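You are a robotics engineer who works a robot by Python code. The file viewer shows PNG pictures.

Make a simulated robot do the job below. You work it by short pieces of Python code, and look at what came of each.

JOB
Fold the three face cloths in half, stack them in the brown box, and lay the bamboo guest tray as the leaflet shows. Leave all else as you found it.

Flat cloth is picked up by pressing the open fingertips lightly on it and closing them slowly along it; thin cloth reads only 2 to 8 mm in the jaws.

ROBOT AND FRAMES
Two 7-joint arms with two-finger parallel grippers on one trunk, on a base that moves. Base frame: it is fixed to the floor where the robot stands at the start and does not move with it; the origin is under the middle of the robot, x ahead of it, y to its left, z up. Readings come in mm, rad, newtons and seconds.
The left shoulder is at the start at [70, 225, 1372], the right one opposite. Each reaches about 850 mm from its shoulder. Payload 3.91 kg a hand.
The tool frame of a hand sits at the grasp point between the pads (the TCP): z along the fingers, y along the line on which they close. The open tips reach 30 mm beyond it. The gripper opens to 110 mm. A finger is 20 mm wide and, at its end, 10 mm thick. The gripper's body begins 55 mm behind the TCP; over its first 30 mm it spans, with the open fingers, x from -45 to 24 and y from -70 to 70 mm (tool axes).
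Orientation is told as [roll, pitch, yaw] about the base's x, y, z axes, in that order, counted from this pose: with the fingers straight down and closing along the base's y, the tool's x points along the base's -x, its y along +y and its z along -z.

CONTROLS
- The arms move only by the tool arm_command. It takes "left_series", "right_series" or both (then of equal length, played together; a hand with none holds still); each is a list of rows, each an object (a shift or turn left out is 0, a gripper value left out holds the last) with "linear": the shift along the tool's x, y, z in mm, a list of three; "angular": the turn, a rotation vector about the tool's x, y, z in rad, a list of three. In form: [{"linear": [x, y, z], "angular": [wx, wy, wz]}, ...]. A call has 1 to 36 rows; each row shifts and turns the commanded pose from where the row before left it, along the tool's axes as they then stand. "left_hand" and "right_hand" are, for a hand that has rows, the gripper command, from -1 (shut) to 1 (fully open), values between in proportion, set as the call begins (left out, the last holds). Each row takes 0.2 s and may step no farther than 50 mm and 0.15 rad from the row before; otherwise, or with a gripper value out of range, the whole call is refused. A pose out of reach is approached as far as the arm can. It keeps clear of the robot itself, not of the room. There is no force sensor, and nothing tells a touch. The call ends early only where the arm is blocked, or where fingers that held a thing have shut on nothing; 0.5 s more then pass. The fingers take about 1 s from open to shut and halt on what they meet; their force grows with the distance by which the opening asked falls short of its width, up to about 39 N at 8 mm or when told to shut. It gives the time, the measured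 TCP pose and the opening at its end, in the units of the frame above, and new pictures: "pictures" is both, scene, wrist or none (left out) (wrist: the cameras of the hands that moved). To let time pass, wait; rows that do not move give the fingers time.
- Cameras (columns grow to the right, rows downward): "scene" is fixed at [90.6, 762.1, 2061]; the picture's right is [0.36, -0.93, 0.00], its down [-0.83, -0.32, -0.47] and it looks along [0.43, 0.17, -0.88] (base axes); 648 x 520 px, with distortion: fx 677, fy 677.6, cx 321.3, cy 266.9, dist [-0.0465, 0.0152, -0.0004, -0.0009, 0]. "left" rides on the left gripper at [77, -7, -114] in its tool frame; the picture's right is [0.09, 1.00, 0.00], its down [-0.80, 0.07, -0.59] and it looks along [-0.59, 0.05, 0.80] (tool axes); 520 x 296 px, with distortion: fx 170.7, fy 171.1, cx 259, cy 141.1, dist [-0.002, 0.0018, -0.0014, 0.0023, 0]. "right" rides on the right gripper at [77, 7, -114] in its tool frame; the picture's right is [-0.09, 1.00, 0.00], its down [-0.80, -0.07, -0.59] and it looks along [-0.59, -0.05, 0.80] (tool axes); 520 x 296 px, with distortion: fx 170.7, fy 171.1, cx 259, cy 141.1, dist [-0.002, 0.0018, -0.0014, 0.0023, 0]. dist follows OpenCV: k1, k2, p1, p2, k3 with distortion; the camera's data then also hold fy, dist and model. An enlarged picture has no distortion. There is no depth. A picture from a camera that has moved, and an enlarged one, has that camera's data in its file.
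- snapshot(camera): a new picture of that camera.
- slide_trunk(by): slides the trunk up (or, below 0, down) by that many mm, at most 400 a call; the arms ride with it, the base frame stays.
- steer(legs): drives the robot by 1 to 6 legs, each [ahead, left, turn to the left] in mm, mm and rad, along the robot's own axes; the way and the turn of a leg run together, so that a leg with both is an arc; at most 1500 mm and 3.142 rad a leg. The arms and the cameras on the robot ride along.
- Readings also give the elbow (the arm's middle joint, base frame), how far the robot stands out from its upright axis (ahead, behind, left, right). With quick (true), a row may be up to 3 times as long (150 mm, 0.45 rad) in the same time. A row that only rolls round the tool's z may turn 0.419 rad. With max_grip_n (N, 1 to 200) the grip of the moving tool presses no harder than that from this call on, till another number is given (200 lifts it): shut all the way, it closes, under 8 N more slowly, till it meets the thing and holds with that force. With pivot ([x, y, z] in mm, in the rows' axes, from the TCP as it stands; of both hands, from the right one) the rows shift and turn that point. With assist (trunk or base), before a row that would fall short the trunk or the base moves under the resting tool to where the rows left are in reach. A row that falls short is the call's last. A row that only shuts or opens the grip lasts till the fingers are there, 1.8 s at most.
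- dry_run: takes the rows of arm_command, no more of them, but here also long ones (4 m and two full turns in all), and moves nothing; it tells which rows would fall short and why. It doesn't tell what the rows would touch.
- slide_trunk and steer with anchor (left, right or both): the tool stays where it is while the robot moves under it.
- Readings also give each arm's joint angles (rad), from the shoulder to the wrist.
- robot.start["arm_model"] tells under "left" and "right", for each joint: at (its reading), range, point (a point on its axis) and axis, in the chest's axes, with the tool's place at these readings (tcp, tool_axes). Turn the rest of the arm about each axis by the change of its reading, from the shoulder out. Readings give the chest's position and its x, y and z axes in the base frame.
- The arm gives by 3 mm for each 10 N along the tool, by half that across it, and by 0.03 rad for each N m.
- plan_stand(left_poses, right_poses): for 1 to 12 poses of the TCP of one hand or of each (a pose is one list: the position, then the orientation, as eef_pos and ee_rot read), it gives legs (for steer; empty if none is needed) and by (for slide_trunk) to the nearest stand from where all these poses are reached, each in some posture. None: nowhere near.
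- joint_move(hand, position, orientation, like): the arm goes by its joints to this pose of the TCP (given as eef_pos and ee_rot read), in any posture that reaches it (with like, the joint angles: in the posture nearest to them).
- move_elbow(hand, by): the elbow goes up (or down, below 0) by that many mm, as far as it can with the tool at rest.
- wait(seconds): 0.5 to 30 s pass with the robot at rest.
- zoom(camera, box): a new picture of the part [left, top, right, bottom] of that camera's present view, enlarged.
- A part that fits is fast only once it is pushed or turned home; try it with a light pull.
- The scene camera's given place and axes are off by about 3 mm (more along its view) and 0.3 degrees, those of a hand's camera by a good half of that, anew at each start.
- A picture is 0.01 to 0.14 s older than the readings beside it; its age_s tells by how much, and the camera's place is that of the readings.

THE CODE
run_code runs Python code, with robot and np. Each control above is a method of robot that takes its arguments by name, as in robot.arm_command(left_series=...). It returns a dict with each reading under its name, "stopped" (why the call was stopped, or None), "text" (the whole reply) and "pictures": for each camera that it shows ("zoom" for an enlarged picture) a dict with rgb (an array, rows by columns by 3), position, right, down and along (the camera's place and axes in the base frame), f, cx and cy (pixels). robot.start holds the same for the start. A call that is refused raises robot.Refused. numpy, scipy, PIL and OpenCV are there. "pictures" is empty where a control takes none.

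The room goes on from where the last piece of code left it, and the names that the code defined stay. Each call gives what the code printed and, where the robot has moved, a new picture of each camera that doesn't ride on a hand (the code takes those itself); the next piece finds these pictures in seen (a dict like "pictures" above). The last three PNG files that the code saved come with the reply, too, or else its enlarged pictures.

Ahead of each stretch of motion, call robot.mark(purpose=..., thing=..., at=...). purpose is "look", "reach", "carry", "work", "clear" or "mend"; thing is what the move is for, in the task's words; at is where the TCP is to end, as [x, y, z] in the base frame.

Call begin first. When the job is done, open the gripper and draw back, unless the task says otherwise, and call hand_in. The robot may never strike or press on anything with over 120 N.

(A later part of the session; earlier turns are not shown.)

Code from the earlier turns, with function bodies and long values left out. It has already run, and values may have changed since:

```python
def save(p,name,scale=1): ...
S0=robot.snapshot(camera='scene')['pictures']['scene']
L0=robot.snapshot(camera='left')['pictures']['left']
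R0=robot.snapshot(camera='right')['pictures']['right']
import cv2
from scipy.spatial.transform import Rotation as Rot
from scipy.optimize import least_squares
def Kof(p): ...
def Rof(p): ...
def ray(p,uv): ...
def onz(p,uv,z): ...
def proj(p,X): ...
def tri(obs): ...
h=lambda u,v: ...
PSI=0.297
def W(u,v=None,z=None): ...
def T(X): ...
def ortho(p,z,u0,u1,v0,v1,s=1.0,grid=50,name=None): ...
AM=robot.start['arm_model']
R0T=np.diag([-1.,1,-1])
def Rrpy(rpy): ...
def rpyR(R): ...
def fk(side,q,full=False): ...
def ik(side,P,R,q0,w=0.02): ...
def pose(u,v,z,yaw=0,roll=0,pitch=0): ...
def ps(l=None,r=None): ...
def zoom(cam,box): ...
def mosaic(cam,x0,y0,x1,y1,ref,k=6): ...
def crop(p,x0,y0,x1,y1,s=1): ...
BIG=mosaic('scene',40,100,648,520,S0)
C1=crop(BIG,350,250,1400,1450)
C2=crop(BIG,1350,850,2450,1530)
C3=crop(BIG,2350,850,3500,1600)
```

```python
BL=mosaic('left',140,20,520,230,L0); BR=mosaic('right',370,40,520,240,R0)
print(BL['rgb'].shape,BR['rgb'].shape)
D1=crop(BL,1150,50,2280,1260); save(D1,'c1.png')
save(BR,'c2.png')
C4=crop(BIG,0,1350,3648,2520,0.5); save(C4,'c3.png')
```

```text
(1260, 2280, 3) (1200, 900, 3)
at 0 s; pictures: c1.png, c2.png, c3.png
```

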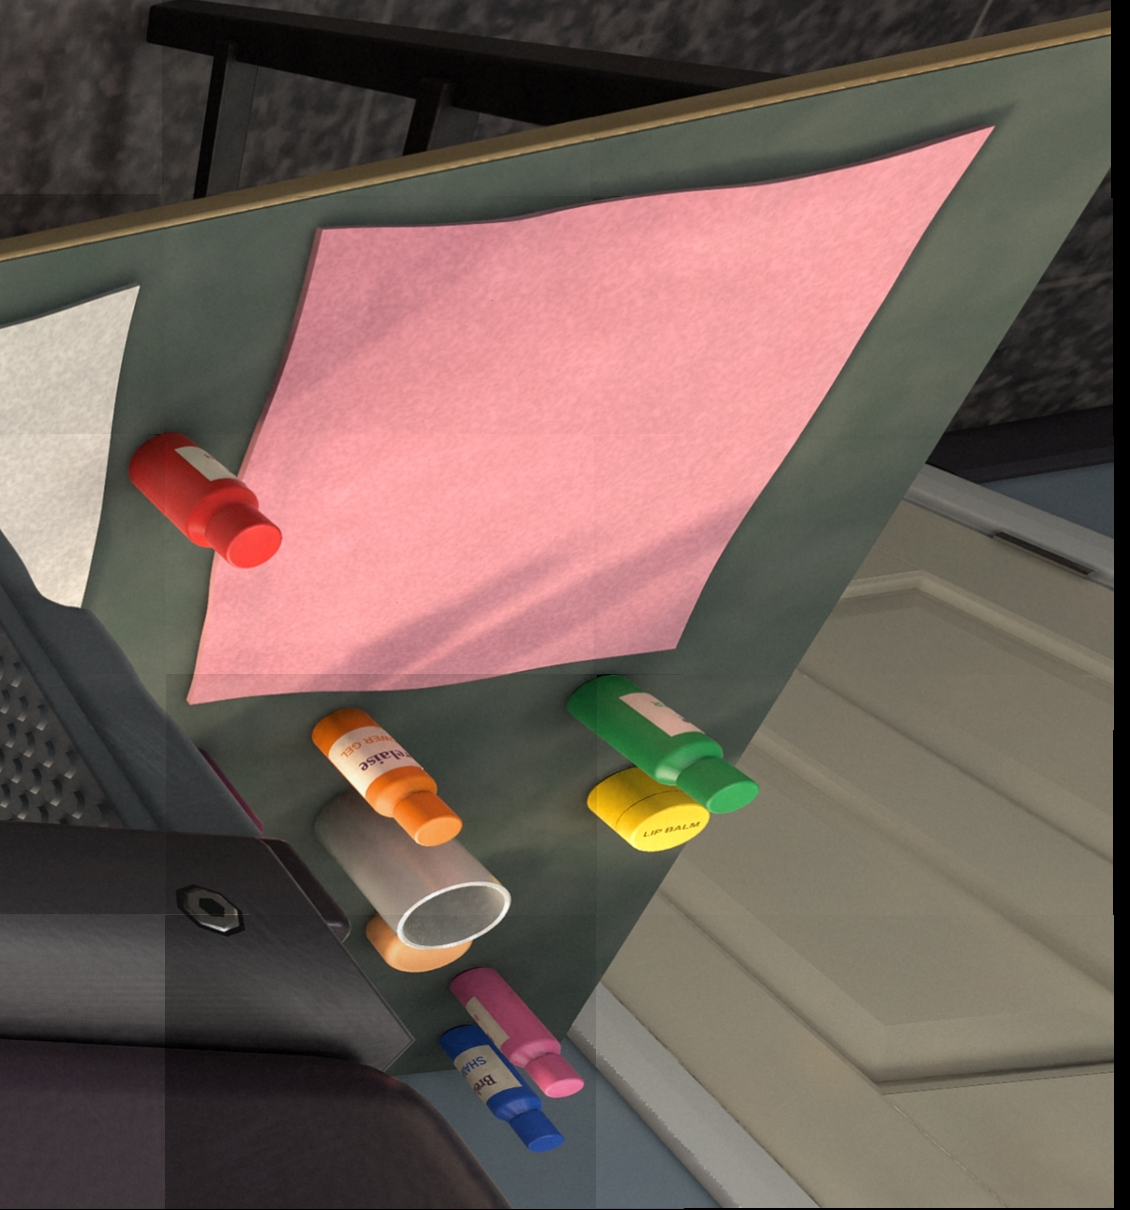

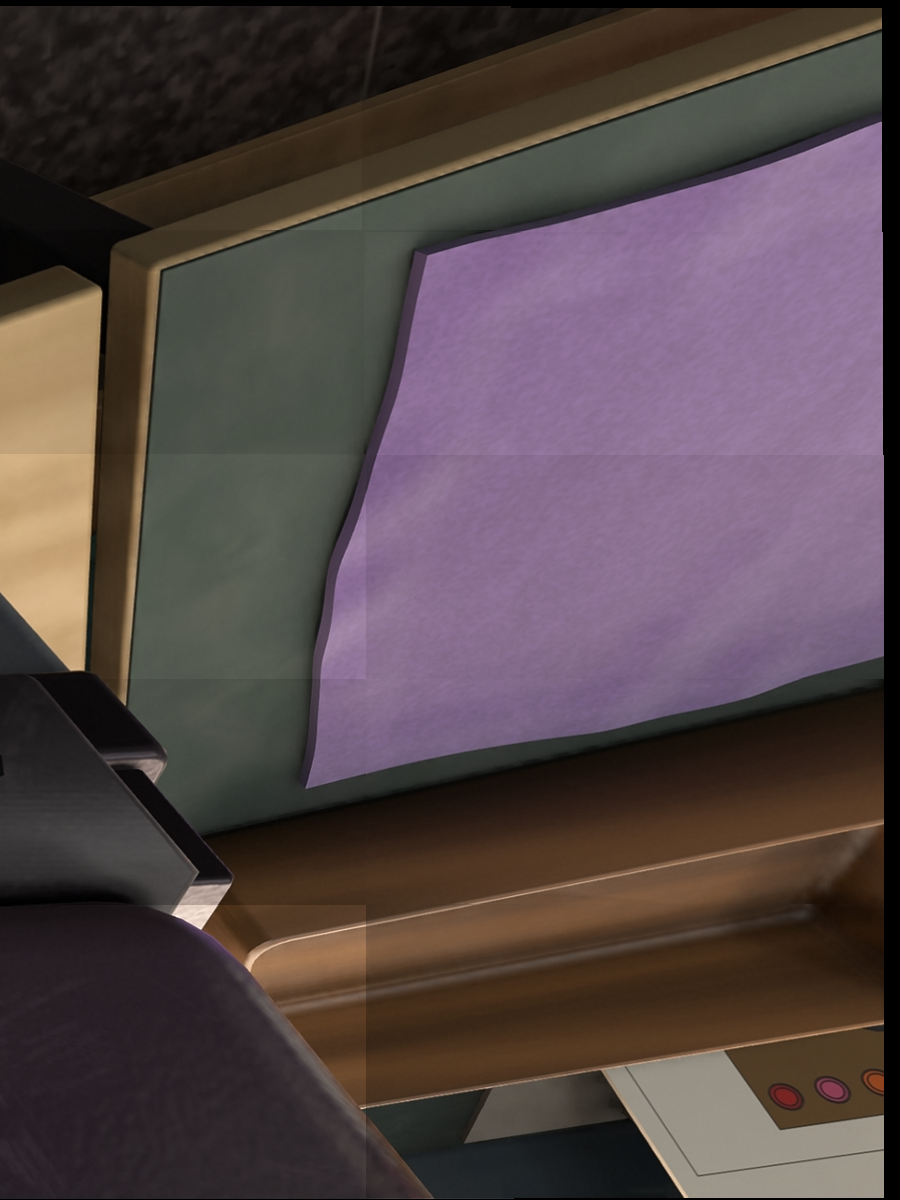

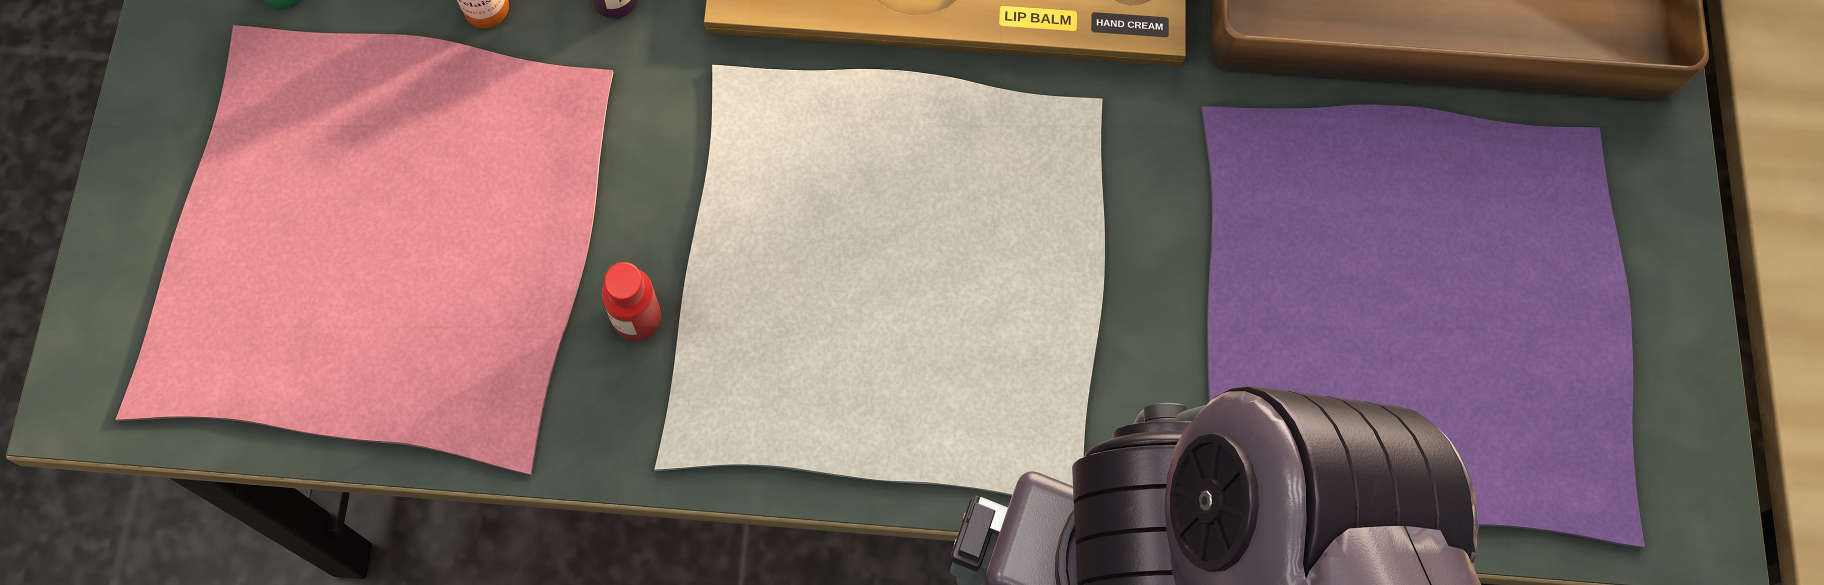

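```python
obs={
'pinkFL':[(C4,(116,419)),(D1,(994,127))],
'pinkFR':[(C4,(531,474)),(D1,(323,229))],
'pinkBR':[(C4,(612,70.5)),(D1,(191,704))],
'pinkBL':[(C1,(116,1151)),(D1,(677,648))],
'whFL':[(C4,(654.5,469)),(D1,(140,286))],
'puFR':[(C4,(1644.5,547)),(BR,(427,254))],
'puBR':[(C4,(1600,127.5)),(BR,(307,788))],
'red':[(C4,(623.5,280)),(D1,(254,546))],
'orange':[(C1,(580,1011)),(D1,(438,828))],
'green':[(C1,(149,970)),(D1,(733,796))],
'pink':[(C1,(280,267)),(D1,(564,1086))],
'blue':[(C1,(285,98)),(D1,(546,1141))],
'tumb':[(C1,(526,788)),(D1,(454,915))],
'lip':[(C1,(112,800)),(D1,(671,829))],
}
for k,o in obs.items():
    X,e=tri(o);print(k,T(X).round(1),e)
# table corner in right camera, edge in scene
print(T(onz(BR,(162,270),783)))
```

```text
pinkFL [ 532.6 1166.6  788.7] [2.5, 2.5]
pinkFR [518.2 908.6 788.6] [3.0, 3.0]
pinkBR [783.3 894.1 781.9] [2.9, 2.9]
pinkBL [ 795.3 1152.4  785.2] [3.0, 3.0]
whFL [526.7 834.6 788.1] [3.0, 3.0]
puFR [524.8 240.4 789.5] [2.2, 2.2]
puBR [787.4 241.2 788.1] [3.1, 3.1]
red [620.5 857.9 866.4] [2.9, 2.9]
orange [824.2 986.7 863.4] [3.2, 3.2]
green [ 827.2 1126.7  866.3] [2.9, 2.9]
pink [1103.3 1138.9  863.5] [3.1, 3.1]
blue [1177.1 1151.6  863.1] [3.0, 3.0]
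tumb [ 904.3 1017.9  861.1] [3.1, 3.1]
lip [ 912.7 1170.9  814.7] [2.5, 2.5]
[500.57163836 167.97482441 783.        ]
at 0 s; pictures: none, as the robot has not moved
```

```python
def Rz(a): return Rot.from_euler('z',a).as_matrix()
def chestpose(stand,P,R):  # stand=(u,v,zchest,heading rel. table); P in table frame, R in table frame
    u,v,zc,hd=stand
    return Rz(-hd)@(np.array(P)-np.array([u,v,zc])), Rz(-hd)@R
def RT(yaw=0,roll=0,pitch=0): return Rrpy([roll,pitch,yaw])
qL=np.array([0.3,0.5,0.5,1.6,-0.3,-1.7,0.5]);qR=np.array([0.3,0.5,-0.5,1.6,0.3,-1.7,-0.5])
def chk(stand,side,P,R,q0):
    p,r=chestpose(stand,P,R);q,ep,er=ik(side,p,r,q0)
    el=fk(side,q,True)[2][3]
    return q,ep,er,el
for stand in [(350,520,1371,0),(380,520,1371,0),(350,520,1271,0)]:
    print(stand)
    for nm,(u,v,z) in dict(purple=(657,369,813),white=(660,700,813),box=(945,340,820),lift=(660,700,980)).items():
        for side,dv,yaw,q0 in(('left',80,-np.pi/2,qL),('right',-80,np.pi/2,qR)):
            q,ep,er,el=chk(stand,side,(u,v+dv,z),RT(yaw),q0)
            print('  ',nm,side,q.round(2),round(ep,1),round(er,3),el.round())
```

```text
(350, 520, 1371, 0)
   purple left [ 0.13  0.02 -0.87  1.36 -0.68 -1.39 -0.03] 0.0 0.0 [ 119.  212. -295.]
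   purple right [-0.42  0.08  0.05  1.8  -0.47 -1.37 -1.12] 0.0 0.0 [ -36. -254. -282.]
   white left [-0.26  0.46 -0.09  1.69 -1.15 -1.1  -0.24] 0.0 0.0 [  19.  355. -264.]
   white right [ 0.07 -0.1  -0.93  1.3   0.03 -1.42 -0.67] 0.0 0.0 [  99. -183. -296.]
   box left [ 0.83 -0.37 -0.46  0.25 -0.23 -1.05 -0.79] 45.2 0.081 [ 284.  104. -172.]
   box right [ 0.65  0.11 -0.05  0.59 -0.33 -1.22 -1.29] 0.0 0.0 [ 265. -260. -225.]
   lift left [-0.31 -0.37  0.42  2.26 -0.67 -1.88 -1.45] 0.0 0.0 [   0.  120. -274.]
   lift right [ 0.11 -0.09 -0.97  1.75  0.12 -1.89 -0.71] 0.0 0.0 [ 111. -185. -295.]
(380, 520, 1371, 0)
   purple left [ 0.09  0.06 -0.93  1.43 -0.67 -1.4   0.02] 0.0 0.0 [ 106.  223. -297.]
   purple right [-0.51  0.12  0.04  1.86 -0.51 -1.33 -1.05] 0.0 0.0 [ -61. -264. -270.]
   white left [-0.35  0.53 -0.12  1.77 -1.09 -1.06 -0.22] 0.0 0.0 [  -4.  372. -249.]
   white right [ 0.02 -0.05 -1.    1.37  0.06 -1.43 -0.63] 0.0 0.0 [  86. -196. -299.]
   box left [ 0.79 -0.37 -0.51  0.29 -0.27 -1.07 -0.72] 29.3 0.054 [ 276.  103. -180.]
   box right [ 0.49  0.12 -0.01  0.83 -0.4  -1.31 -1.23] 0.0 0.0 [ 226. -263. -254.]
   lift left [-0.44 -0.37  0.39  2.34 -0.58 -1.83 -1.52] 0.0 0.0 [ -36.  120. -263.]
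   lift right [ 0.08 -0.05 -1.05  1.81  0.14 -1.9  -0.66] 0.0 0.0 [ 101. -197. -297.]
(350, 520, 1271, 0)
   purple left [-0.05 -0.14 -0.62  1.65 -0.88 -1.75 -0.07] 0.0 0.0 [  69.  168. -295.]
   purple right [-0.48 -0.01  0.02  2.13 -0.05 -1.65 -1.55] 0.0 0.0 [ -53. -225. -276.]
   white left [-0.26 -0.34  0.54  2.04 -1.13 -1.73 -1.07] 0.0 0.0 [  12.  131. -280.]
   white right [ 0.06 -0.07 -0.96  1.61  0.08 -1.71 -0.7 ] 0.0 0.0 [  98. -190. -297.]
   box left [ 0.92 -0.37 -0.42  0.36 -0.45 -1.27 -0.59] 15.8 0.034 [ 299.  105. -151.]
   box right [ 0.54  0.05  0.09  1.05 -0.32 -1.59 -1.36] 0.0 0.0 [ 238. -246. -247.]
   lift left [-0.41 -0.07  0.15  2.48  0.   -1.98 -1.73] 26.5 0.089 [ -35.  205. -281.]
   lift right [ 0.1  -0.14 -0.93  1.91  0.   -1.98 -0.64] 30.4 0.11 [ 110. -171. -292.]
at 0 s; pictures: none, as the robot has not moved
```

```python
def Ry(a): return Rot.from_euler('y',a).as_matrix()
def Rx(a): return Rot.from_euler('x',a).as_matrix()
def RG(yaw=0,tilt=0,az=0):
    # table-frame tool orientation: yaw about vertical, then fingers tilted towards azimuth az (degrees)
    y,t,a=np.radians([yaw,tilt,az]); return Rz(a)@Ry(-t)@Rz(-a)@Rz(y)@R0T
def tipP(u,v,z,R): return np.array([u,v,z])-30*R[:,2]
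path=dict(purple=(657,369,783,0),plift=(700,360,960,15),white=(660,700,783,0),wlift=(680,680,970,20),over=(970,340,960,30),touch=(965,340,900,30),end=(868,340,800,20))
for stand in [(320,480,1371,0),(340,510,1371,0),(330,480,1311,0)]:
    print(stand)
    for nm,(u,v,z,t) in path.items():
        s=''
        for side,dv,yaw,q0 in(('left',80,-90,qL),('right',-80,90,qR)):
            R=RG(yaw,t)
            q,ep,er,el=chk(stand,side,tipP(u,v+dv,z,R),R,q0)
            s+=f' {side} {q.round(2)} {ep:.0f} {er:.2f}'
        print('  ',nm,s)
# leaflet corners (plane through its bottom edge; find lean from right angles)
C5=crop(BIG,1500,50,2950,1000,0.8);save(C5,'c1.png')
```

```text
(320, 480, 1371, 0)
   purple  left [ 0.12  0.06 -0.75  1.38 -0.75 -1.38 -0.09] 0 0.00 right [-0.31  0.1  -0.1   1.73 -0.36 -1.4  -1.1 ] 0 0.00
   plift  left [ 0.05 -0.05 -0.63  1.86 -0.87 -1.79 -0.1 ] 0 0.00 right [-0.37  0.1  -0.13  2.25  0.04 -1.61 -1.44] 0 0.00
   white  left [-0.17  0.46  0.    1.57 -1.2  -1.08 -0.33] 0 0.00 right [ 0.18 -0.24 -0.91  1.08  0.03 -1.38 -0.67] 0 0.00
   wlift  left [-0.41 -0.37  0.39  2.34 -0.31 -1.51 -1.79] 0 0.00 right [ 0.36  0.02 -1.23  1.75  0.11 -1.75 -0.45] 0 0.00
   over  left [ 0.78 -0.06 -0.85  1.   -0.44 -1.19 -0.31] 0 0.00 right [ 0.37  0.17 -0.11  1.43 -0.46 -1.22 -1.  ] 0 0.00
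   touch  left [ 0.76 -0.08 -0.95  0.86 -0.3  -1.05 -0.37] 0 0.00 right [ 0.37  0.27 -0.26  1.3  -0.43 -1.04 -0.89] 0 0.00
   end  left [ 0.58 -0.07 -0.97  0.87 -0.3  -1.04 -0.35] 0 0.00 right [ 0.18  0.29 -0.29  1.3  -0.44 -1.02 -0.85] 0 0.00
(340, 510, 1371, 0)
   purple  left [ 0.13  0.03 -0.84  1.36 -0.7  -1.39 -0.05] 0 0.00 right [-0.39  0.09  0.01  1.78 -0.44 -1.38 -1.12] 0 0.00
   plift  left [ 0.07 -0.07 -0.74  1.83 -0.85 -1.81 -0.02] 0 0.00 right [-0.46  0.    0.    2.31  0.02 -1.59 -1.59] 0 0.00
   white  left [-0.23  0.46 -0.06  1.66 -1.17 -1.1  -0.26] 0 0.00 right [ 0.1  -0.14 -0.92  1.25  0.03 -1.42 -0.67] 0 0.00
   wlift  left [-0.48 -0.37  0.4   2.39 -0.77 -1.48 -1.34] 0 0.00 right [ 0.33  0.12 -1.25  1.89  0.1  -1.77 -0.42] 0 0.00
   over  left [ 0.78 -0.1  -0.91  1.01 -0.44 -1.22 -0.25] 0 0.00 right [ 0.3   0.18 -0.    1.5  -0.54 -1.23 -1.01] 0 0.00
   touch  left [ 0.76 -0.12 -1.    0.87 -0.29 -1.08 -0.31] 0 0.00 right [ 0.29  0.32 -0.18  1.38 -0.51 -1.03 -0.86] 0 0.00
   end  left [ 0.57 -0.12 -1.03  0.86 -0.28 -1.06 -0.3 ] 0 0.00 right [ 0.11  0.35 -0.23  1.37 -0.51 -0.99 -0.82] 0 0.00
(330, 480, 1311, 0)
   purple  left [-0.01 -0.04 -0.57  1.58 -0.93 -1.61 -0.07] 0 0.00 right [-0.39  0.04 -0.09  1.96 -0.16 -1.56 -1.31] 0 0.00
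   plift  left [ 0.   -0.15 -0.62  2.   -0.75 -1.97 -0.28] 0 0.00 right [-0.3   0.22 -0.22  2.39  0.26 -1.81 -1.53] 0 0.00
   white  left [-0.13 -0.17  0.62  1.79 -1.37 -1.63 -0.84] 0 0.00 right [ 0.14 -0.2  -0.95  1.32  0.05 -1.57 -0.66] 0 0.00
   wlift  left [-0.36 -0.37  0.36  2.48 -0.21 -1.71 -1.87] 2 0.00 right [ 0.39 -0.03 -1.2   1.87  0.09 -1.91 -0.45] 0 0.00
   over  left [ 0.78 -0.06 -0.73  1.16 -0.62 -1.35 -0.23] 0 0.00 right [ 0.36  0.06  0.    1.59 -0.38 -1.42 -1.19] 0 0.00
   touch  left [ 0.75 -0.03 -0.87  1.08 -0.47 -1.22 -0.27] 0 0.00 right [ 0.32  0.17 -0.1   1.49 -0.46 -1.24 -1.  ] 0 0.00
   end  left [ 0.55 -0.   -0.9   1.13 -0.48 -1.22 -0.22] 0 0.00 right [ 0.09  0.2  -0.11  1.53 -0.49 -1.22 -0.95] 0 0.00
at 0 s; pictures: c1.png
```

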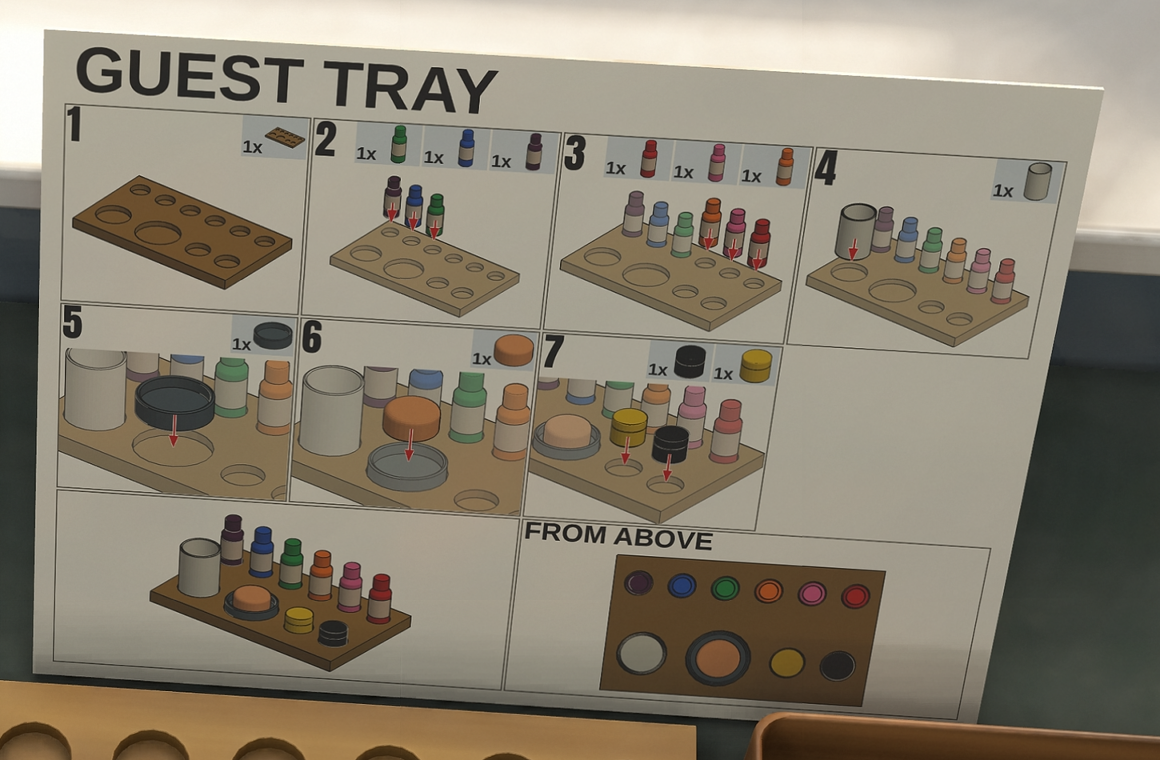

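```python
ZT=783.
bl=onz(C5,(33,673),ZT+1);br=onz(C5,(977,724),ZT+1);print('leaflet bottom',T(bl).round(),T(br).round(),np.linalg.norm(bl-br))
def ff(z):
    return np.linalg.norm(onz(C5,(44,30),z)-onz(C5,(1104,88),z))-np.linalg.norm(bl-br)
from scipy.optimize import brentq
zz=brentq(ff,800,1200);print('top',T(onz(C5,(44,30),zz)).round(),T(onz(C5,(1104,88),zz)).round())
# box rim: compare scene and right camera lines for heights
for z in (825,835,845):
    print(z,'scene near',T(onz(C3,(300,583),z)).round(),T(onz(C3,(1000,633),z)).round(),'right near',T(onz(BR,(300,934),z)).round(),T(onz(BR,(880,824),z)).round())
    print(z,'scene far',T(onz(C3,(300,101),z)).round(),T(onz(C3,(950,146),z)).round(),'right far',T(onz(BR,(400,1101),z)).round(),T(onz(BR,(880,1023),z)).round())
    print(z,'scene left',T(onz(C3,(98,200),z)).round(),T(onz(C3,(100,500),z)).round(),'right',T(onz(C3,(1014,200),z)).round(),T(onz(C3,(1060,580),z)).round())
print('base near',T(onz(C3,(300,651),ZT+3)).round(),T(onz(C3,(950,697),ZT+3)).round(),T(onz(BR,(300,812),ZT+3)).round())
for nm,pts in dict(pink=[(116,419),(531,474),(612,70.5),(233,26)],white=[(654.5,469),(1080,497),(1102,99),(712,65)],purple=[(1215,508),(1644.5,547),(1600,127.5),(1202,107)]).items():
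    print(nm,[T(onz(C4,q,ZT+4)).round()[:2] for q in pts])
```

```text
leaflet bottom [1021.  806.  784.] [1025.  383.  784.] 422.99264887827655
top [1173.  807. 1042.] [1173.  384. 1042.]
825 scene near [823. 425. 825.] [822. 200. 825.] right near [836. 221. 825.] [842. 434. 825.]
825 scene far [1002.  418.  825.] [1001.  196.  825.] right far [1025.  292.  825.] [1028.  500.  825.]
825 scene left [959. 489. 825.] [847. 490. 825.] right [981. 176. 825.] [842. 178. 825.]
835 scene near [819. 427. 835.] [817. 204. 835.] right near [818. 212. 835.] [824. 418. 835.]
835 scene far [997. 421. 835.] [995. 200. 835.] right far [1000.  281.  835.] [1003.  482.  835.]
835 scene left [953. 490. 835.] [843. 491. 835.] right [976. 181. 835.] [837. 182. 835.]
845 scene near [814. 430. 845.] [813. 208. 845.] right near [799. 203. 845.] [805. 401. 845.]
845 scene far [991. 423. 845.] [989. 204. 845.] right far [975. 269. 845.] [978. 463. 845.]
845 scene left [948. 492. 845.] [839. 493. 845.] right [970. 185. 845.] [833. 187. 845.]
base near [815. 417. 786.] [814. 203. 786.] [803. 243. 786.]
pink [array([ 535., 1167.]), array([521., 908.]), array([783., 891.]), array([ 797., 1150.])]
white [array([530., 833.]), array([532., 575.]), array([787., 565.]), array([792., 825.])]
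purple [array([531., 494.]), array([527., 238.]), array([790., 238.]), array([786., 499.])]
at 0 s; pictures: none, as the robot has not moved
```

```python
from scipy.interpolate import PchipInterpolator, CubicSpline
from scipy.spatial.transform import Slerp
RW=Rz(PSI)
ST=dict(robot.start)
CMD={}
def upd(o):
    global ST
    if 'left_eef_pos' in o: ST=o
    return o
def meas(side,o=None):
    o=o or ST
    return T(o[side+'_eef_pos']), RW.T@Rrpy(o[side+'_ee_rot'])
def ang(Ra,Rb): return np.linalg.norm(Rot.from_matrix(Ra.T@Rb).as_rotvec())
def dense(wps,rad=40,n=40):
    # polyline with rounded corners, parameter = waypoint index
    Ps=np.array([w[0] for w in wps],float);Rs=Rot.from_matrix(np.array([w[1] for w in wps]))
    m=len(wps)-1;sl=Slerp(np.arange(m+1),Rs);t=np.linspace(0,m,m*n+1)
    P=np.stack([np.interp(t,np.arange(m+1),Ps[:,k]) for k in range(3)],1)
    L=np.linalg.norm(np.diff(Ps,axis=0),axis=1)+1e-6
    for i in range(1,m):
        r=rad if np.isscalar(rad) else rad[i-1]
        if r<=0: continue
        a=min(r/L[i-1],.5);b=min(r/L[i],.5)
        A=Ps[i]+(Ps[i-1]-Ps[i])*a;B=Ps[i]+(Ps[i+1]-Ps[i])*b
        k=(t>=i-a)&(t<=i+b);s=np.where(t[k]<i,(t[k]-(i-a))/a*.5,.5+(t[k]-i)/b*.5)[:,None]
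        P[k]=(1-s)**2*A+2*s*(1-s)*Ps[i]+s**2*B
    return P,sl(t).as_matrix(),t
def plan(paths,step=45,astep=0.135,rad=40,first=0.5,last=0.35,speeds=None):
    D={s:dense(w,rad) for s,w in paths.items()}
    t=list(D.values())[0][2];dt=np.zeros(len(t)-1)
    stp=np.full(len(dt),float(step))
    if speeds is not None: stp=np.array(speeds,float)[np.minimum(t[:-1].astype(int),len(speeds)-1)]
    for s,(P,R,_) in D.items():
        dl=np.linalg.norm(np.diff(P,axis=0),axis=1)/stp
        da=np.linalg.norm(Rot.from_matrix(np.einsum('nji,njk->nik',R[:-1],R[1:])).as_rotvec(),axis=1)/astep
        dt=np.maximum(dt,np.maximum(dl,da))
    c=np.r_[0,np.cumsum(dt+1e-9)];tot=c[-1]
    for n in range(1,200):
        w=np.ones(n)
        if n>=3: w[0]=first;w[-1]=last
        if n>=5: w[-2]=min(1,(1+last)/2+.05)
        if w.sum()>=tot: break
    cs=np.r_[0,np.cumsum(w)]/w.sum()*tot;ti=np.interp(cs,c,t)
    out={}
    for s,(P,R,_) in D.items():
        Pi=np.stack([np.interp(ti,t,P[:,k]) for k in range(3)],1);Ri=Slerp(t,Rot.from_matrix(R))(np.clip(ti,0,t[-1])).as_matrix()
        out[s]=[dict(linear=[float(x) for x in Ri[i].T@(Pi[i+1]-Pi[i])],angular=[float(x) for x in Rot.from_matrix(Ri[i].T@Ri[i+1]).as_rotvec()]) for i in range(n)]
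    return out
def show(o):
    print('stopped:',o.get('stopped'),'clock',o.get('clock'))
    for s in('left','right'):
        P,R=meas(s,o);e=''
        if s in CMD: e=f'err {(P-CMD[s][0]).round(1)} {ang(R,CMD[s][1]):.3f}'
        print(s,P.round(1),'w',o[s+'_width'],e,'q',np.round(o[s+'_joint angles'],2),'elbow',T(o[s+'_elbow']).round())
    b=o['robot x, y, heading'];print('base',T([b[0],b[1],0]).round(1)[:2],round(b[2]-PSI,3),'chest z',o['chest position'][2])
def go(left=None,right=None,lh=None,rh=None,dry=False,pics=None,cmd=False,grip=None,quiet=False,**kw):
    paths={}
    for s,w in(('left',left),('right',right)):
        if w is not None: paths[s]=[CMD[s] if (cmd and s in CMD) else meas(s)]+[(np.array(p,float),r) for p,r in w]
    rows=plan(paths,**kw);args={s+'_series':r for s,r in rows.items()}
    if dry:
        o=robot.dry_run(**args);print(len(list(rows.values())[0]),'rows;',o['text']);return o
    if lh is not None: args['left_hand']=lh
    if rh is not None: args['right_hand']=rh
    if pics: args['pictures']=pics
    if grip: args['max_grip_n']=grip
    o=upd(robot.arm_command(**args))
    for s in paths: CMD[s]=paths[s][-1]
    if not quiet or o.get('stopped'): show(o)
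    if o.get('stopped'): print(o['text'])
    return o
def gw(mm): return mm/55.-1
def inrobot(P,R,stand):
    # pose meant for a stand (u,v,heading), told in table axes for the robot as it now stands
    b=ST['robot x, y, heading'];c=T([b[0],b[1],0]);Q=Rz(b[2]-PSI-stand[2])
    return Q@(np.array(P,float)-np.array([stand[0],stand[1],0]))+c, Q@R
SB=(320,950,0)
pl=inrobot((660,1110,960),RG(-90),SB);pr=inrobot((656,950,960),RG(90),SB)
print(W(pl[0]),W(pr[0]))
o=go(left=[pl],right=[pr],dry=True);print(o.keys())
```

```text
[341.17932021 160.47967955 960.        ] [3.37499328e+02 4.71999552e-01 9.60000000e+02]
15 rows; right hand would fall short: row 3, 4, 5, 6, 7, 8, 9, 10, 11, 12, 13, 14 (row 3: the arm would meet the robot's body; short by 2.0 mm and 0.052 rad; another posture of the arm reaches the last pose; with assist the robot looks for a place from which the rows are in reach)
dict_keys(['stopped', 'text', 'right hand would fall short', 'pictures'])
at 0 s; pictures: scene
```

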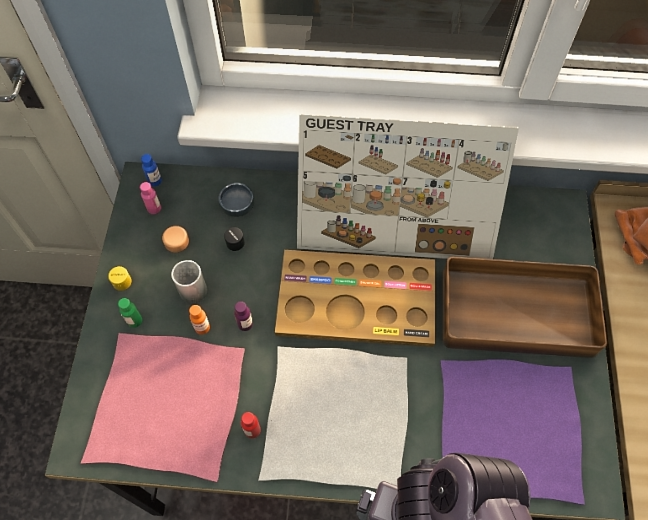

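```python
def dryq(**kw):
    paths={}
    for s in('left','right'):
        if kw.get(s) is not None: paths[s]=[meas(s)]+[(np.array(p,float),r) for p,r in kw[s]]
    rows=plan(paths,step=kw.get('step',120),astep=kw.get('astep',0.4),rad=0,first=1,last=1)
    o=robot.dry_run(**{s+'_series':r for s,r in rows.items()});return f"{len(list(rows.values())[0])} rows: "+o['text']
for SB in [(320,1030,0),(290,1030,0),(290,990,0),(290,950,0)]:
    l=[inrobot((660,1110,z),RG(-90),SB) for z in (960,813)]+[inrobot(tipP(690,1110,990,RG(-90,20)),RG(-90,20),SB)]
    r=[inrobot((660,950,z),RG(90),SB) for z in (960,813)]+[inrobot(tipP(690,950,990,RG(90,20)),RG(90,20),SB)]
    print(SB,dryq(left=l,right=r))
```

```text
(320, 1030, 0) 9 rows: left hand would fall short: row 6 (row 6: the arm would meet the other arm; short by 39.0 mm and 0.087 rad; the last pose is in reach with the trunk moved by -150.0 mm; with assist the robot looks for a place from which the rows are in reach)
right hand would fall short: row 1, 2, 3, 4, 5, 6 (row 1: the arm would meet the robot's body; short by 6.0 mm and 0.07 rad; another posture of the arm reaches the last pose; with assist the robot looks for a place from which the rows are in reach)
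(290, 1030, 0) 9 rows: left hand would fall short: row 6 (row 6: the arm would meet the other arm; short by 42.0 mm and 0.087 rad; the last pose is in reach with the trunk moved by -250.0 mm; with assist the robot looks for a place from which the rows are in reach)
right hand would fall short: row 1, 2, 3, 4, 5, 6 (row 1: the arm would meet the robot's body; short by 6.0 mm and 0.07 rad; another posture of the arm reaches the last pose; with assist the robot looks for a place from which the rows are in reach)
(290, 990, 0) 9 rows: left hand would fall short: row 6 (row 6: the arm would meet the other arm; short by 14.0 mm and 0.035 rad; another posture of the arm reaches the last pose; with assist the robot looks for a place from which the rows are in reach)
right hand would fall short: row 1, 2, 3, 4, 5, 6 (row 1: the arm would meet the robot's body; short by 4.0 mm and 0.07 rad; another posture of the arm reaches the last pose; with assist the robot looks for a place from which the rows are in reach)
(290, 950, 0) 8 rows: right hand would fall short: row 1, 2, 3, 4, 5, 6, 7, 8 (row 1: the arm would meet the robot's body; short by 4.0 mm and 0.105 rad; another posture of the arm reaches the last pose; with assist the robot looks for a place from which the rows are in reach)
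at 0 s; pictures: scene
```

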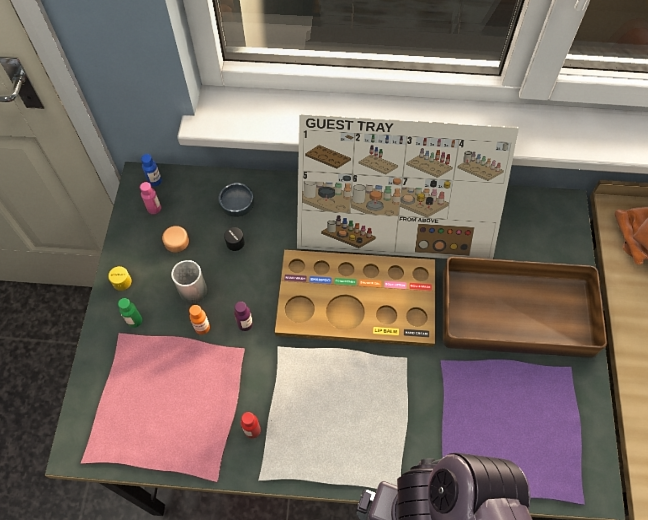

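```python
def pair(u,v,z,t,d=80,stand=None,du=0):
    l=(tipP(u+du,v+d,z,RG(-90,t)),RG(-90,t));r=(tipP(u-du,v-d,z,RG(90,t)),RG(90,t))
    if stand is not None: l=inrobot(*l,stand);r=inrobot(*r,stand)
    return l,r
def seq(lst,d=80,stand=None):
    ps_=[pair(*a,d=d,stand=stand) for a in lst];return dict(left=[p[0] for p in ps_],right=[p[1] for p in ps_])
for d in(80,90):
  for SB in [(320,1030,0),(290,1030,0),(290,970,0)]:
    for t in (20,30):
        print(d,SB,t,dryq(**seq([(690,1030,930,t),(660,1030,840,0),(660,1030,783,0),(660,1030,850,5),(700,1030,990,25)],d,SB)))
```

```text
80 (320, 1030, 0) 20 9 rows: left hand would fall short: row 6 (row 6: the arm would meet the other arm; short by 22.0 mm and 0.052 rad; the last pose is in reach with the trunk moved by -200.0 mm; with assist the robot looks for a place from which the rows are in reach)
right hand would fall short: row 2, 3, 4, 5, 6 (row 2: the arm would meet the robot's body; short by 21.0 mm and 0.262 rad; another posture of the arm reaches the last pose; with assist the robot looks for a place from which the rows are in reach)
80 (320, 1030, 0) 30 9 rows: left hand would fall short: row 6 (row 6: the arm would meet the other arm; short by 11.0 mm and 0.035 rad; the last pose is in reach with the trunk moved by -200.0 mm; with assist the robot looks for a place from which the rows are in reach)
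right hand would fall short: row 2, 3, 4, 5, 6, 9 (row 2: the arm would meet the robot's body; short by 7.0 mm and 0.087 rad; another posture of the arm reaches the last pose; with assist the robot looks for a place from which the rows are in reach)
80 (290, 1030, 0) 20 9 rows: left hand would fall short: row 6 (row 6: the arm would meet the other arm; short by 30.0 mm and 0.07 rad; the last pose is in reach with the trunk moved by -300.0 mm; with assist the robot looks for a place from which the rows are in reach)
right hand would fall short: row 2, 3, 4, 5, 6 (row 2: the arm would meet the robot's body; short by 22.0 mm and 0.279 rad; another posture of the arm reaches the last pose; with assist the robot looks for a place from which the rows are in reach)
80 (290, 1030, 0) 30 10 rows: left hand would fall short: row 7 (row 7: the arm would meet the other arm; short by 44.0 mm and 0.244 rad; the last pose is in reach with the trunk moved by -300.0 mm; with assist the robot looks for a place from which the rows are in reach)
right hand would fall short: row 2, 3, 4, 5, 6, 7 (row 2: the arm would meet the robot's body; short by 10.0 mm and 0.122 rad; another posture of the arm reaches the last pose; with assist the robot looks for a place from which the rows are in reach)
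80 (290, 970, 0) 20 9 rows: left hand would fall short: row 7 (row 7: the arm would meet the other arm; short by 79.0 mm and 0.157 rad; another posture of the arm reaches the last pose; with assist the robot looks for a place from which the rows are in reach)
right hand would fall short: row 2, 3, 4, 5, 6, 7, 9 (row 2: the arm would meet the robot's body; short by 8.0 mm and 0.157 rad; another posture of the arm reaches the last pose; with assist the robot looks for a place from which the rows are in reach)
80 (290, 970, 0) 30 9 rows: right hand would fall short: row 3, 4, 5, 6, 7, 8, 9 (row 3: the arm would meet the robot's body; short by 7.0 mm and 0.14 rad; another posture of the arm reaches the last pose; with assist the robot looks for a place from which the rows are in reach)
90 (320, 1030, 0) 20 9 rows: left hand would fall short: row 6 (row 6: the arm would meet the other arm; short by 11.0 mm and 0.035 rad; the last pose is in reach with the trunk moved by -150.0 mm; with assist the robot looks for a place from which the rows are in reach)
right hand would fall short: row 2, 3, 4, 5, 6 (row 2: the arm would meet the robot's body; short by 24.0 mm and 0.279 rad; another posture of the arm reaches the last pose; with assist the robot looks for a place from which the rows are in reach)
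90 (320, 1030, 0) 30 9 rows: left hand would fall short: row 7 (row 7: the arm would meet the other arm; short by 69.0 mm and 0.279 rad; the last pose is in reach with the trunk moved by -150.0 mm; with assist the robot looks for a place from which the rows are in reach)
right hand would fall short: row 2, 3, 4, 5, 6, 7 (row 2: the arm would meet the robot's body; short by 12.0 mm and 0.14 rad; another posture of the arm reaches the last pose; with assist the robot looks for a place from which the rows are in reach)
90 (290, 1030, 0) 20 9 rows: left hand would fall short: row 6 (row 6: the arm would meet the other arm; short by 20.0 mm and 0.052 rad; the last pose is in reach with the trunk moved by -250.0 mm; with assist the robot looks for a place from which the rows are in reach)
right hand would fall short: row 2, 3, 4, 5, 6 (row 2: the arm would meet the robot's body; short by 24.0 mm and 0.279 rad; another posture of the arm reaches the last pose; with assist the robot looks for a place from which the rows are in reach)
90 (290, 1030, 0) 30 9 rows: left hand would fall short: row 6 (row 6: the arm would meet the other arm; short by 12.0 mm and 0.035 rad; the last pose is in reach with the trunk moved by -250.0 mm; with assist the robot looks for a place from which the rows are in reach)
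right hand would fall short: row 2, 3, 4, 5, 6 (row 2: the arm would meet the robot's body; short by 17.0 mm and 0.209 rad; another posture of the arm reaches the last pose; with assist the robot looks for a place from which the rows are in reach)
90 (290, 970, 0) 20 9 rows: right hand would fall short: row 2, 3, 4, 5, 6, 7, 8, 9 (row 2: the arm would meet the robot's body; short by 10.0 mm and 0.192 rad; another posture of the arm reaches the last pose; with assist the robot looks for a place from which the rows are in reach)
90 (290, 970, 0) 30 9 rows: right hand would fall short: row 2, 3, 4, 5, 6, 7, 8, 9 (row 2: the arm would meet the robot's body; short by 8.0 mm and 0.157 rad; another posture of the arm reaches the last pose; with assist the robot looks for a place from which the rows are in reach)
at 0 s; pictures: scene
```

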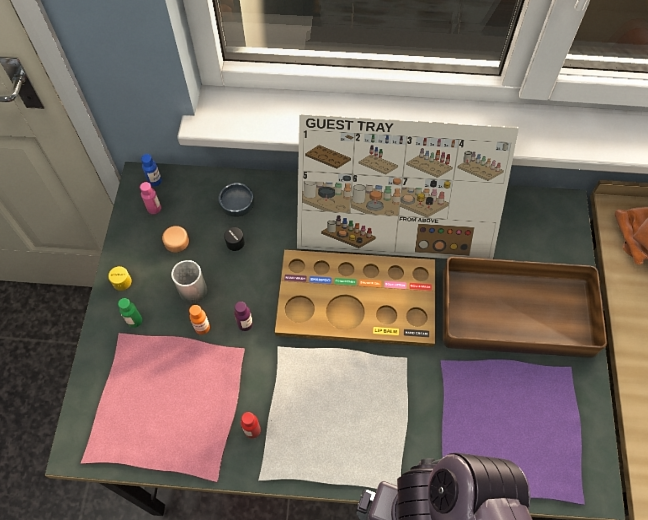

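```python
import re
def rb(x,y,z,yaw=0,tilt=0,az=0):
    b=ST['robot x, y, heading'];c=T([b[0],b[1],0]);Q=Rz(b[2]-PSI)
    return Q@np.array([x,y,z],float)+c, Q@RG(yaw,tilt,az)
def short(t): return re.sub(r'; with assist.*?\)',')',t)
for tgt in [(373,43,813),(373,-80,813),(373,-80,900),(373,-200,900),(450,-80,900),(373,-80,999)]:
    print(tgt,short(dryq(right=[rb(*tgt),rb(*tgt,90)],astep=0.14,step=300)))
for tgt in [(373,-80,960)]:
  for t in (15,30):
    print(tgt,t,short(dryq(right=[rb(*tgt,0,t),rb(*tgt,90,t)],astep=0.14,step=300)))
print(short(dryq(right=[rb(373,-80,900),rb(373,-80,900,-90)],astep=0.14,step=300)))
```

```text
(373, 43, 813) 12 rows: every row is in reach
(373, -80, 813) 12 rows: every row is in reach
(373, -80, 900) 12 rows: right hand would fall short: row 5, 6, 7, 8, 9, 10, 11, 12 (row 5: the arm would meet the robot's body; short by 0.0 mm and 0.122 rad; another posture of the arm reaches the last pose)
(373, -200, 900) 13 rows: right hand would fall short: row 2, 3, 4, 5, 6, 7, 8, 9, 10, 11, 12, 13 (row 2: the arm would meet the robot's body; short by 0.0 mm and 0.122 rad; another posture of the arm reaches the last pose)
(450, -80, 900) 12 rows: right hand would fall short: row 3, 6, 7, 8, 9, 10, 11, 12 (row 3: the arm would meet the robot's body; short by 0.0 mm and 0.07 rad; another posture of the arm reaches the last pose)
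(373, -80, 999) 12 rows: right hand would fall short: row 1, 2, 3, 4, 5, 6, 7, 8, 9, 10, 11, 12 (row 1: the arm would meet the robot's body; short by 50.0 mm and 0.035 rad; another posture of the arm reaches the last pose)
(373, -80, 960) 15 14 rows: every row is in reach
(373, -80, 960) 30 15 rows: every row is in reach
12 rows: every row is in reach
at 0 s; pictures: scene
```

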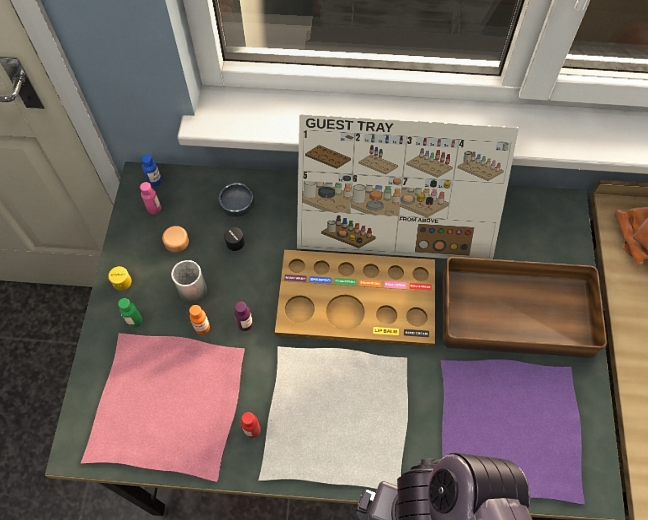

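```python
def first(SB,d,t=20,z=930,u=690,v=1030):
    l,r=pair(u,v,z,t,d,SB)
    Pl,Rl=meas('left');Pr,Rr=meas('right')
    lm=((Pl*.6+l[0]*.4),rb(0,0,0,-25,10)[1]);rm=((Pr*.6+r[0]*.4),rb(0,0,0,5,22)[1])
    return [lm,l],[rm,r]
for d in(80,90):
  for SB in [(320,1030,0),(290,1030,0),(300,970,0)]:
    l,r=first(SB,d);s=seq([(665,1030,850,3),(660,1030,783,0),(662,1030,830,3),(700,1030,990,30)],d,SB)
    print(d,SB,short(dryq(left=l+s['left'],right=r+s['right'],step=60,astep=0.2)))
```

```text
80 (320, 1030, 0) 18 rows: every row is in reach
80 (290, 1030, 0) 18 rows: every row is in reach
80 (300, 970, 0) 18 rows: every row is in reach
90 (320, 1030, 0) 18 rows: every row is in reach
90 (290, 1030, 0) 18 rows: every row is in reach
90 (300, 970, 0) 18 rows: every row is in reach
at 0 s; pictures: scene
```

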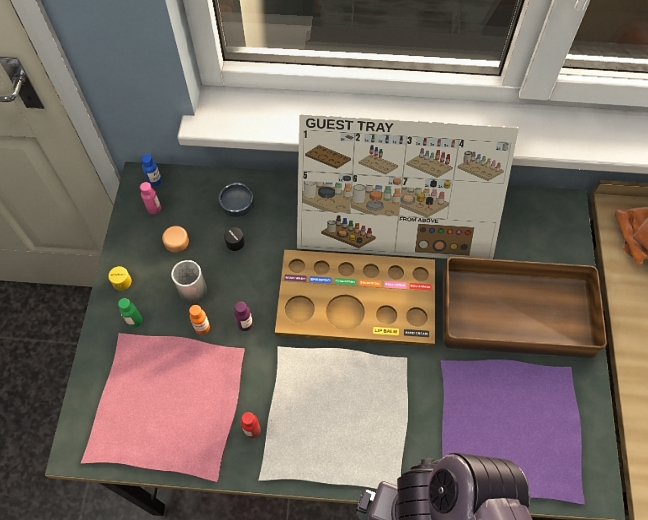

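```python
SB=(310,990,0);d=80
l,r=first(SB,d);s0=seq([(660,1030,783,0),(700,1030,990,30)],d,SB)
for SA in [(320,490,0),(330,520,0),(310,450,0)]:
    s1=seq([(970,336,970,30),(965,336,900,30),(868,336,800,20),(850,336,900,20),(680,700,900,15),(660,700,783,0),(700,680,960,25),(970,336,970,30),(868,336,800,20),(850,336,900,20),(680,369,880,10),(658,369,783,0),(700,360,960,25)],d,SA)
    print(SA,short(dryq(left=l+s0['left']+s1['left'],right=r+s0['right']+s1['right'],step=115,astep=0.3)))
```

```text
(320, 490, 0) 32 rows: right hand would fall short: row 20 (row 20: the arm would meet the robot's body; short by 8.0 mm and 0.017 rad; another posture of the arm reaches the last pose)
(330, 520, 0) 33 rows: every row is in reach
(310, 450, 0) 32 rows: right hand would fall short: row 19, 20, 21 (row 19: the arm would meet the robot's body; short by 6.0 mm and 0.0 rad; another posture of the arm reaches the last pose)
at 0 s; pictures: scene
```

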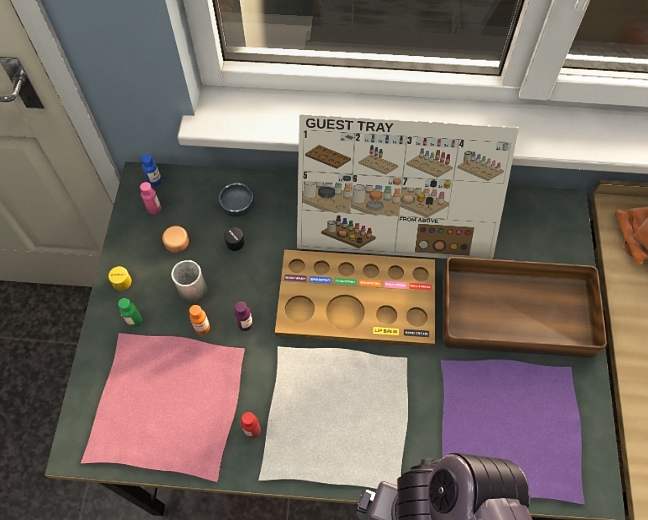

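```python
def mark(purpose,thing,P): robot.mark(purpose=purpose,thing=thing,at=[float(x) for x in W(P)])
def drive(u,v,hd=0,**kw):
    b=ST['robot x, y, heading'];D=W(u,v,0)[:2]-np.array(b[:2]);th=hd+PSI-b[2]
    if abs(th)<0.012: th=0.
    q=Rz(-(b[2]+th/2))[:2,:2]@D/np.sinc(th/2/np.pi)
    o=upd(robot.steer(legs=[[float(q[0]),float(q[1]),float(th)]],**kw));CMD.clear();show(o);return o
SB=(330,990,0);d=80
l,r=first(SB,d,t=20,z=925,u=680)
s0=seq([(660,1030,783,0),(700,1030,990,30)],d,SB)
t=dryq(left=l+s0['left'],right=r+s0['right'],step=50,astep=0.15);print(t)
if 'every row' in t:
    mark('reach','pink face cloth',(660,1110,813))
    o=go(left=l,right=r,lh=gw(50),rh=gw(50),rad=150)
    if not o['stopped']: o=drive(330,990)
```

```text
22 rows: every row is in reach
stopped: None clock 5.0
left [359.8  14.1 952.8] w 50.2 err [-1.5 -1.3 -0.4] 0.005 q [ 0.89  0.75 -1.52  2.15 -1.34 -0.99  1.26] elbow [ 362.  323. 1225.]
right [ 313.8 -138.5  954.3] w 49.5 err [-1.  -0.8  1.1] 0.000 q [-0.02  0.4  -0.77  2.09 -0.63 -1.55 -0.1 ] elbow [ -20. -337. 1089.]
base [ 1.4 -0.6] -0.295 chest z 1371.3
stopped: None clock 10.6
left [ 664.4 1106.3  952.8] w 50.2  q [ 0.89  0.75 -1.52  2.15 -1.34 -0.99  1.26] elbow [ 575. 1400. 1225.]
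right [665.7 946.8 953.8] w 49.5  q [-0.02  0.4  -0.77  2.09 -0.63 -1.55 -0.1 ] elbow [ 406.  656. 1089.]
base [326.3 982.5] 0.008 chest z 1371.3
at 11 s; pictures: scene
```

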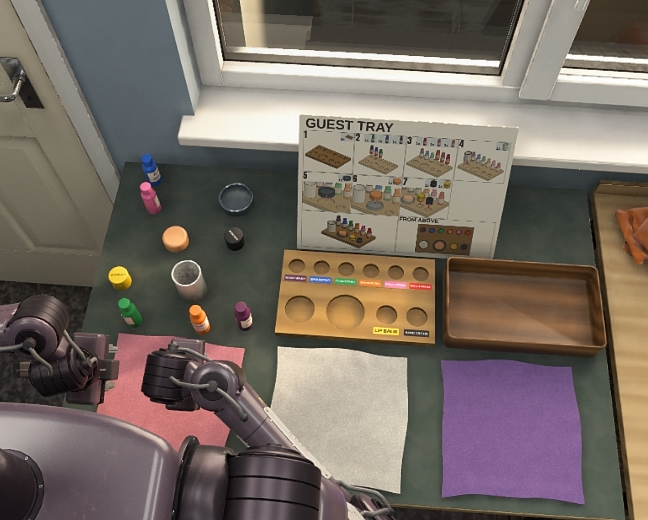

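```python
def snap(c): return robot.snapshot(camera=c)['pictures'][c]
L1=snap('left');R1=snap('right')
ML1=mosaic('left',0,0,520,230,L1,k=4);MR1=mosaic('right',0,0,520,230,R1,k=4)
save(ML1,'c1.png',0.9);save(MR1,'c2.png',0.9)
BIG2=mosaic('scene',250,330,648,520,S0);C6=crop(BIG2,0,0,2388,1140,0.6);save(C6,'c3.png')
```

```text
at 11 s; pictures: c1.png, c2.png, c3.png
```

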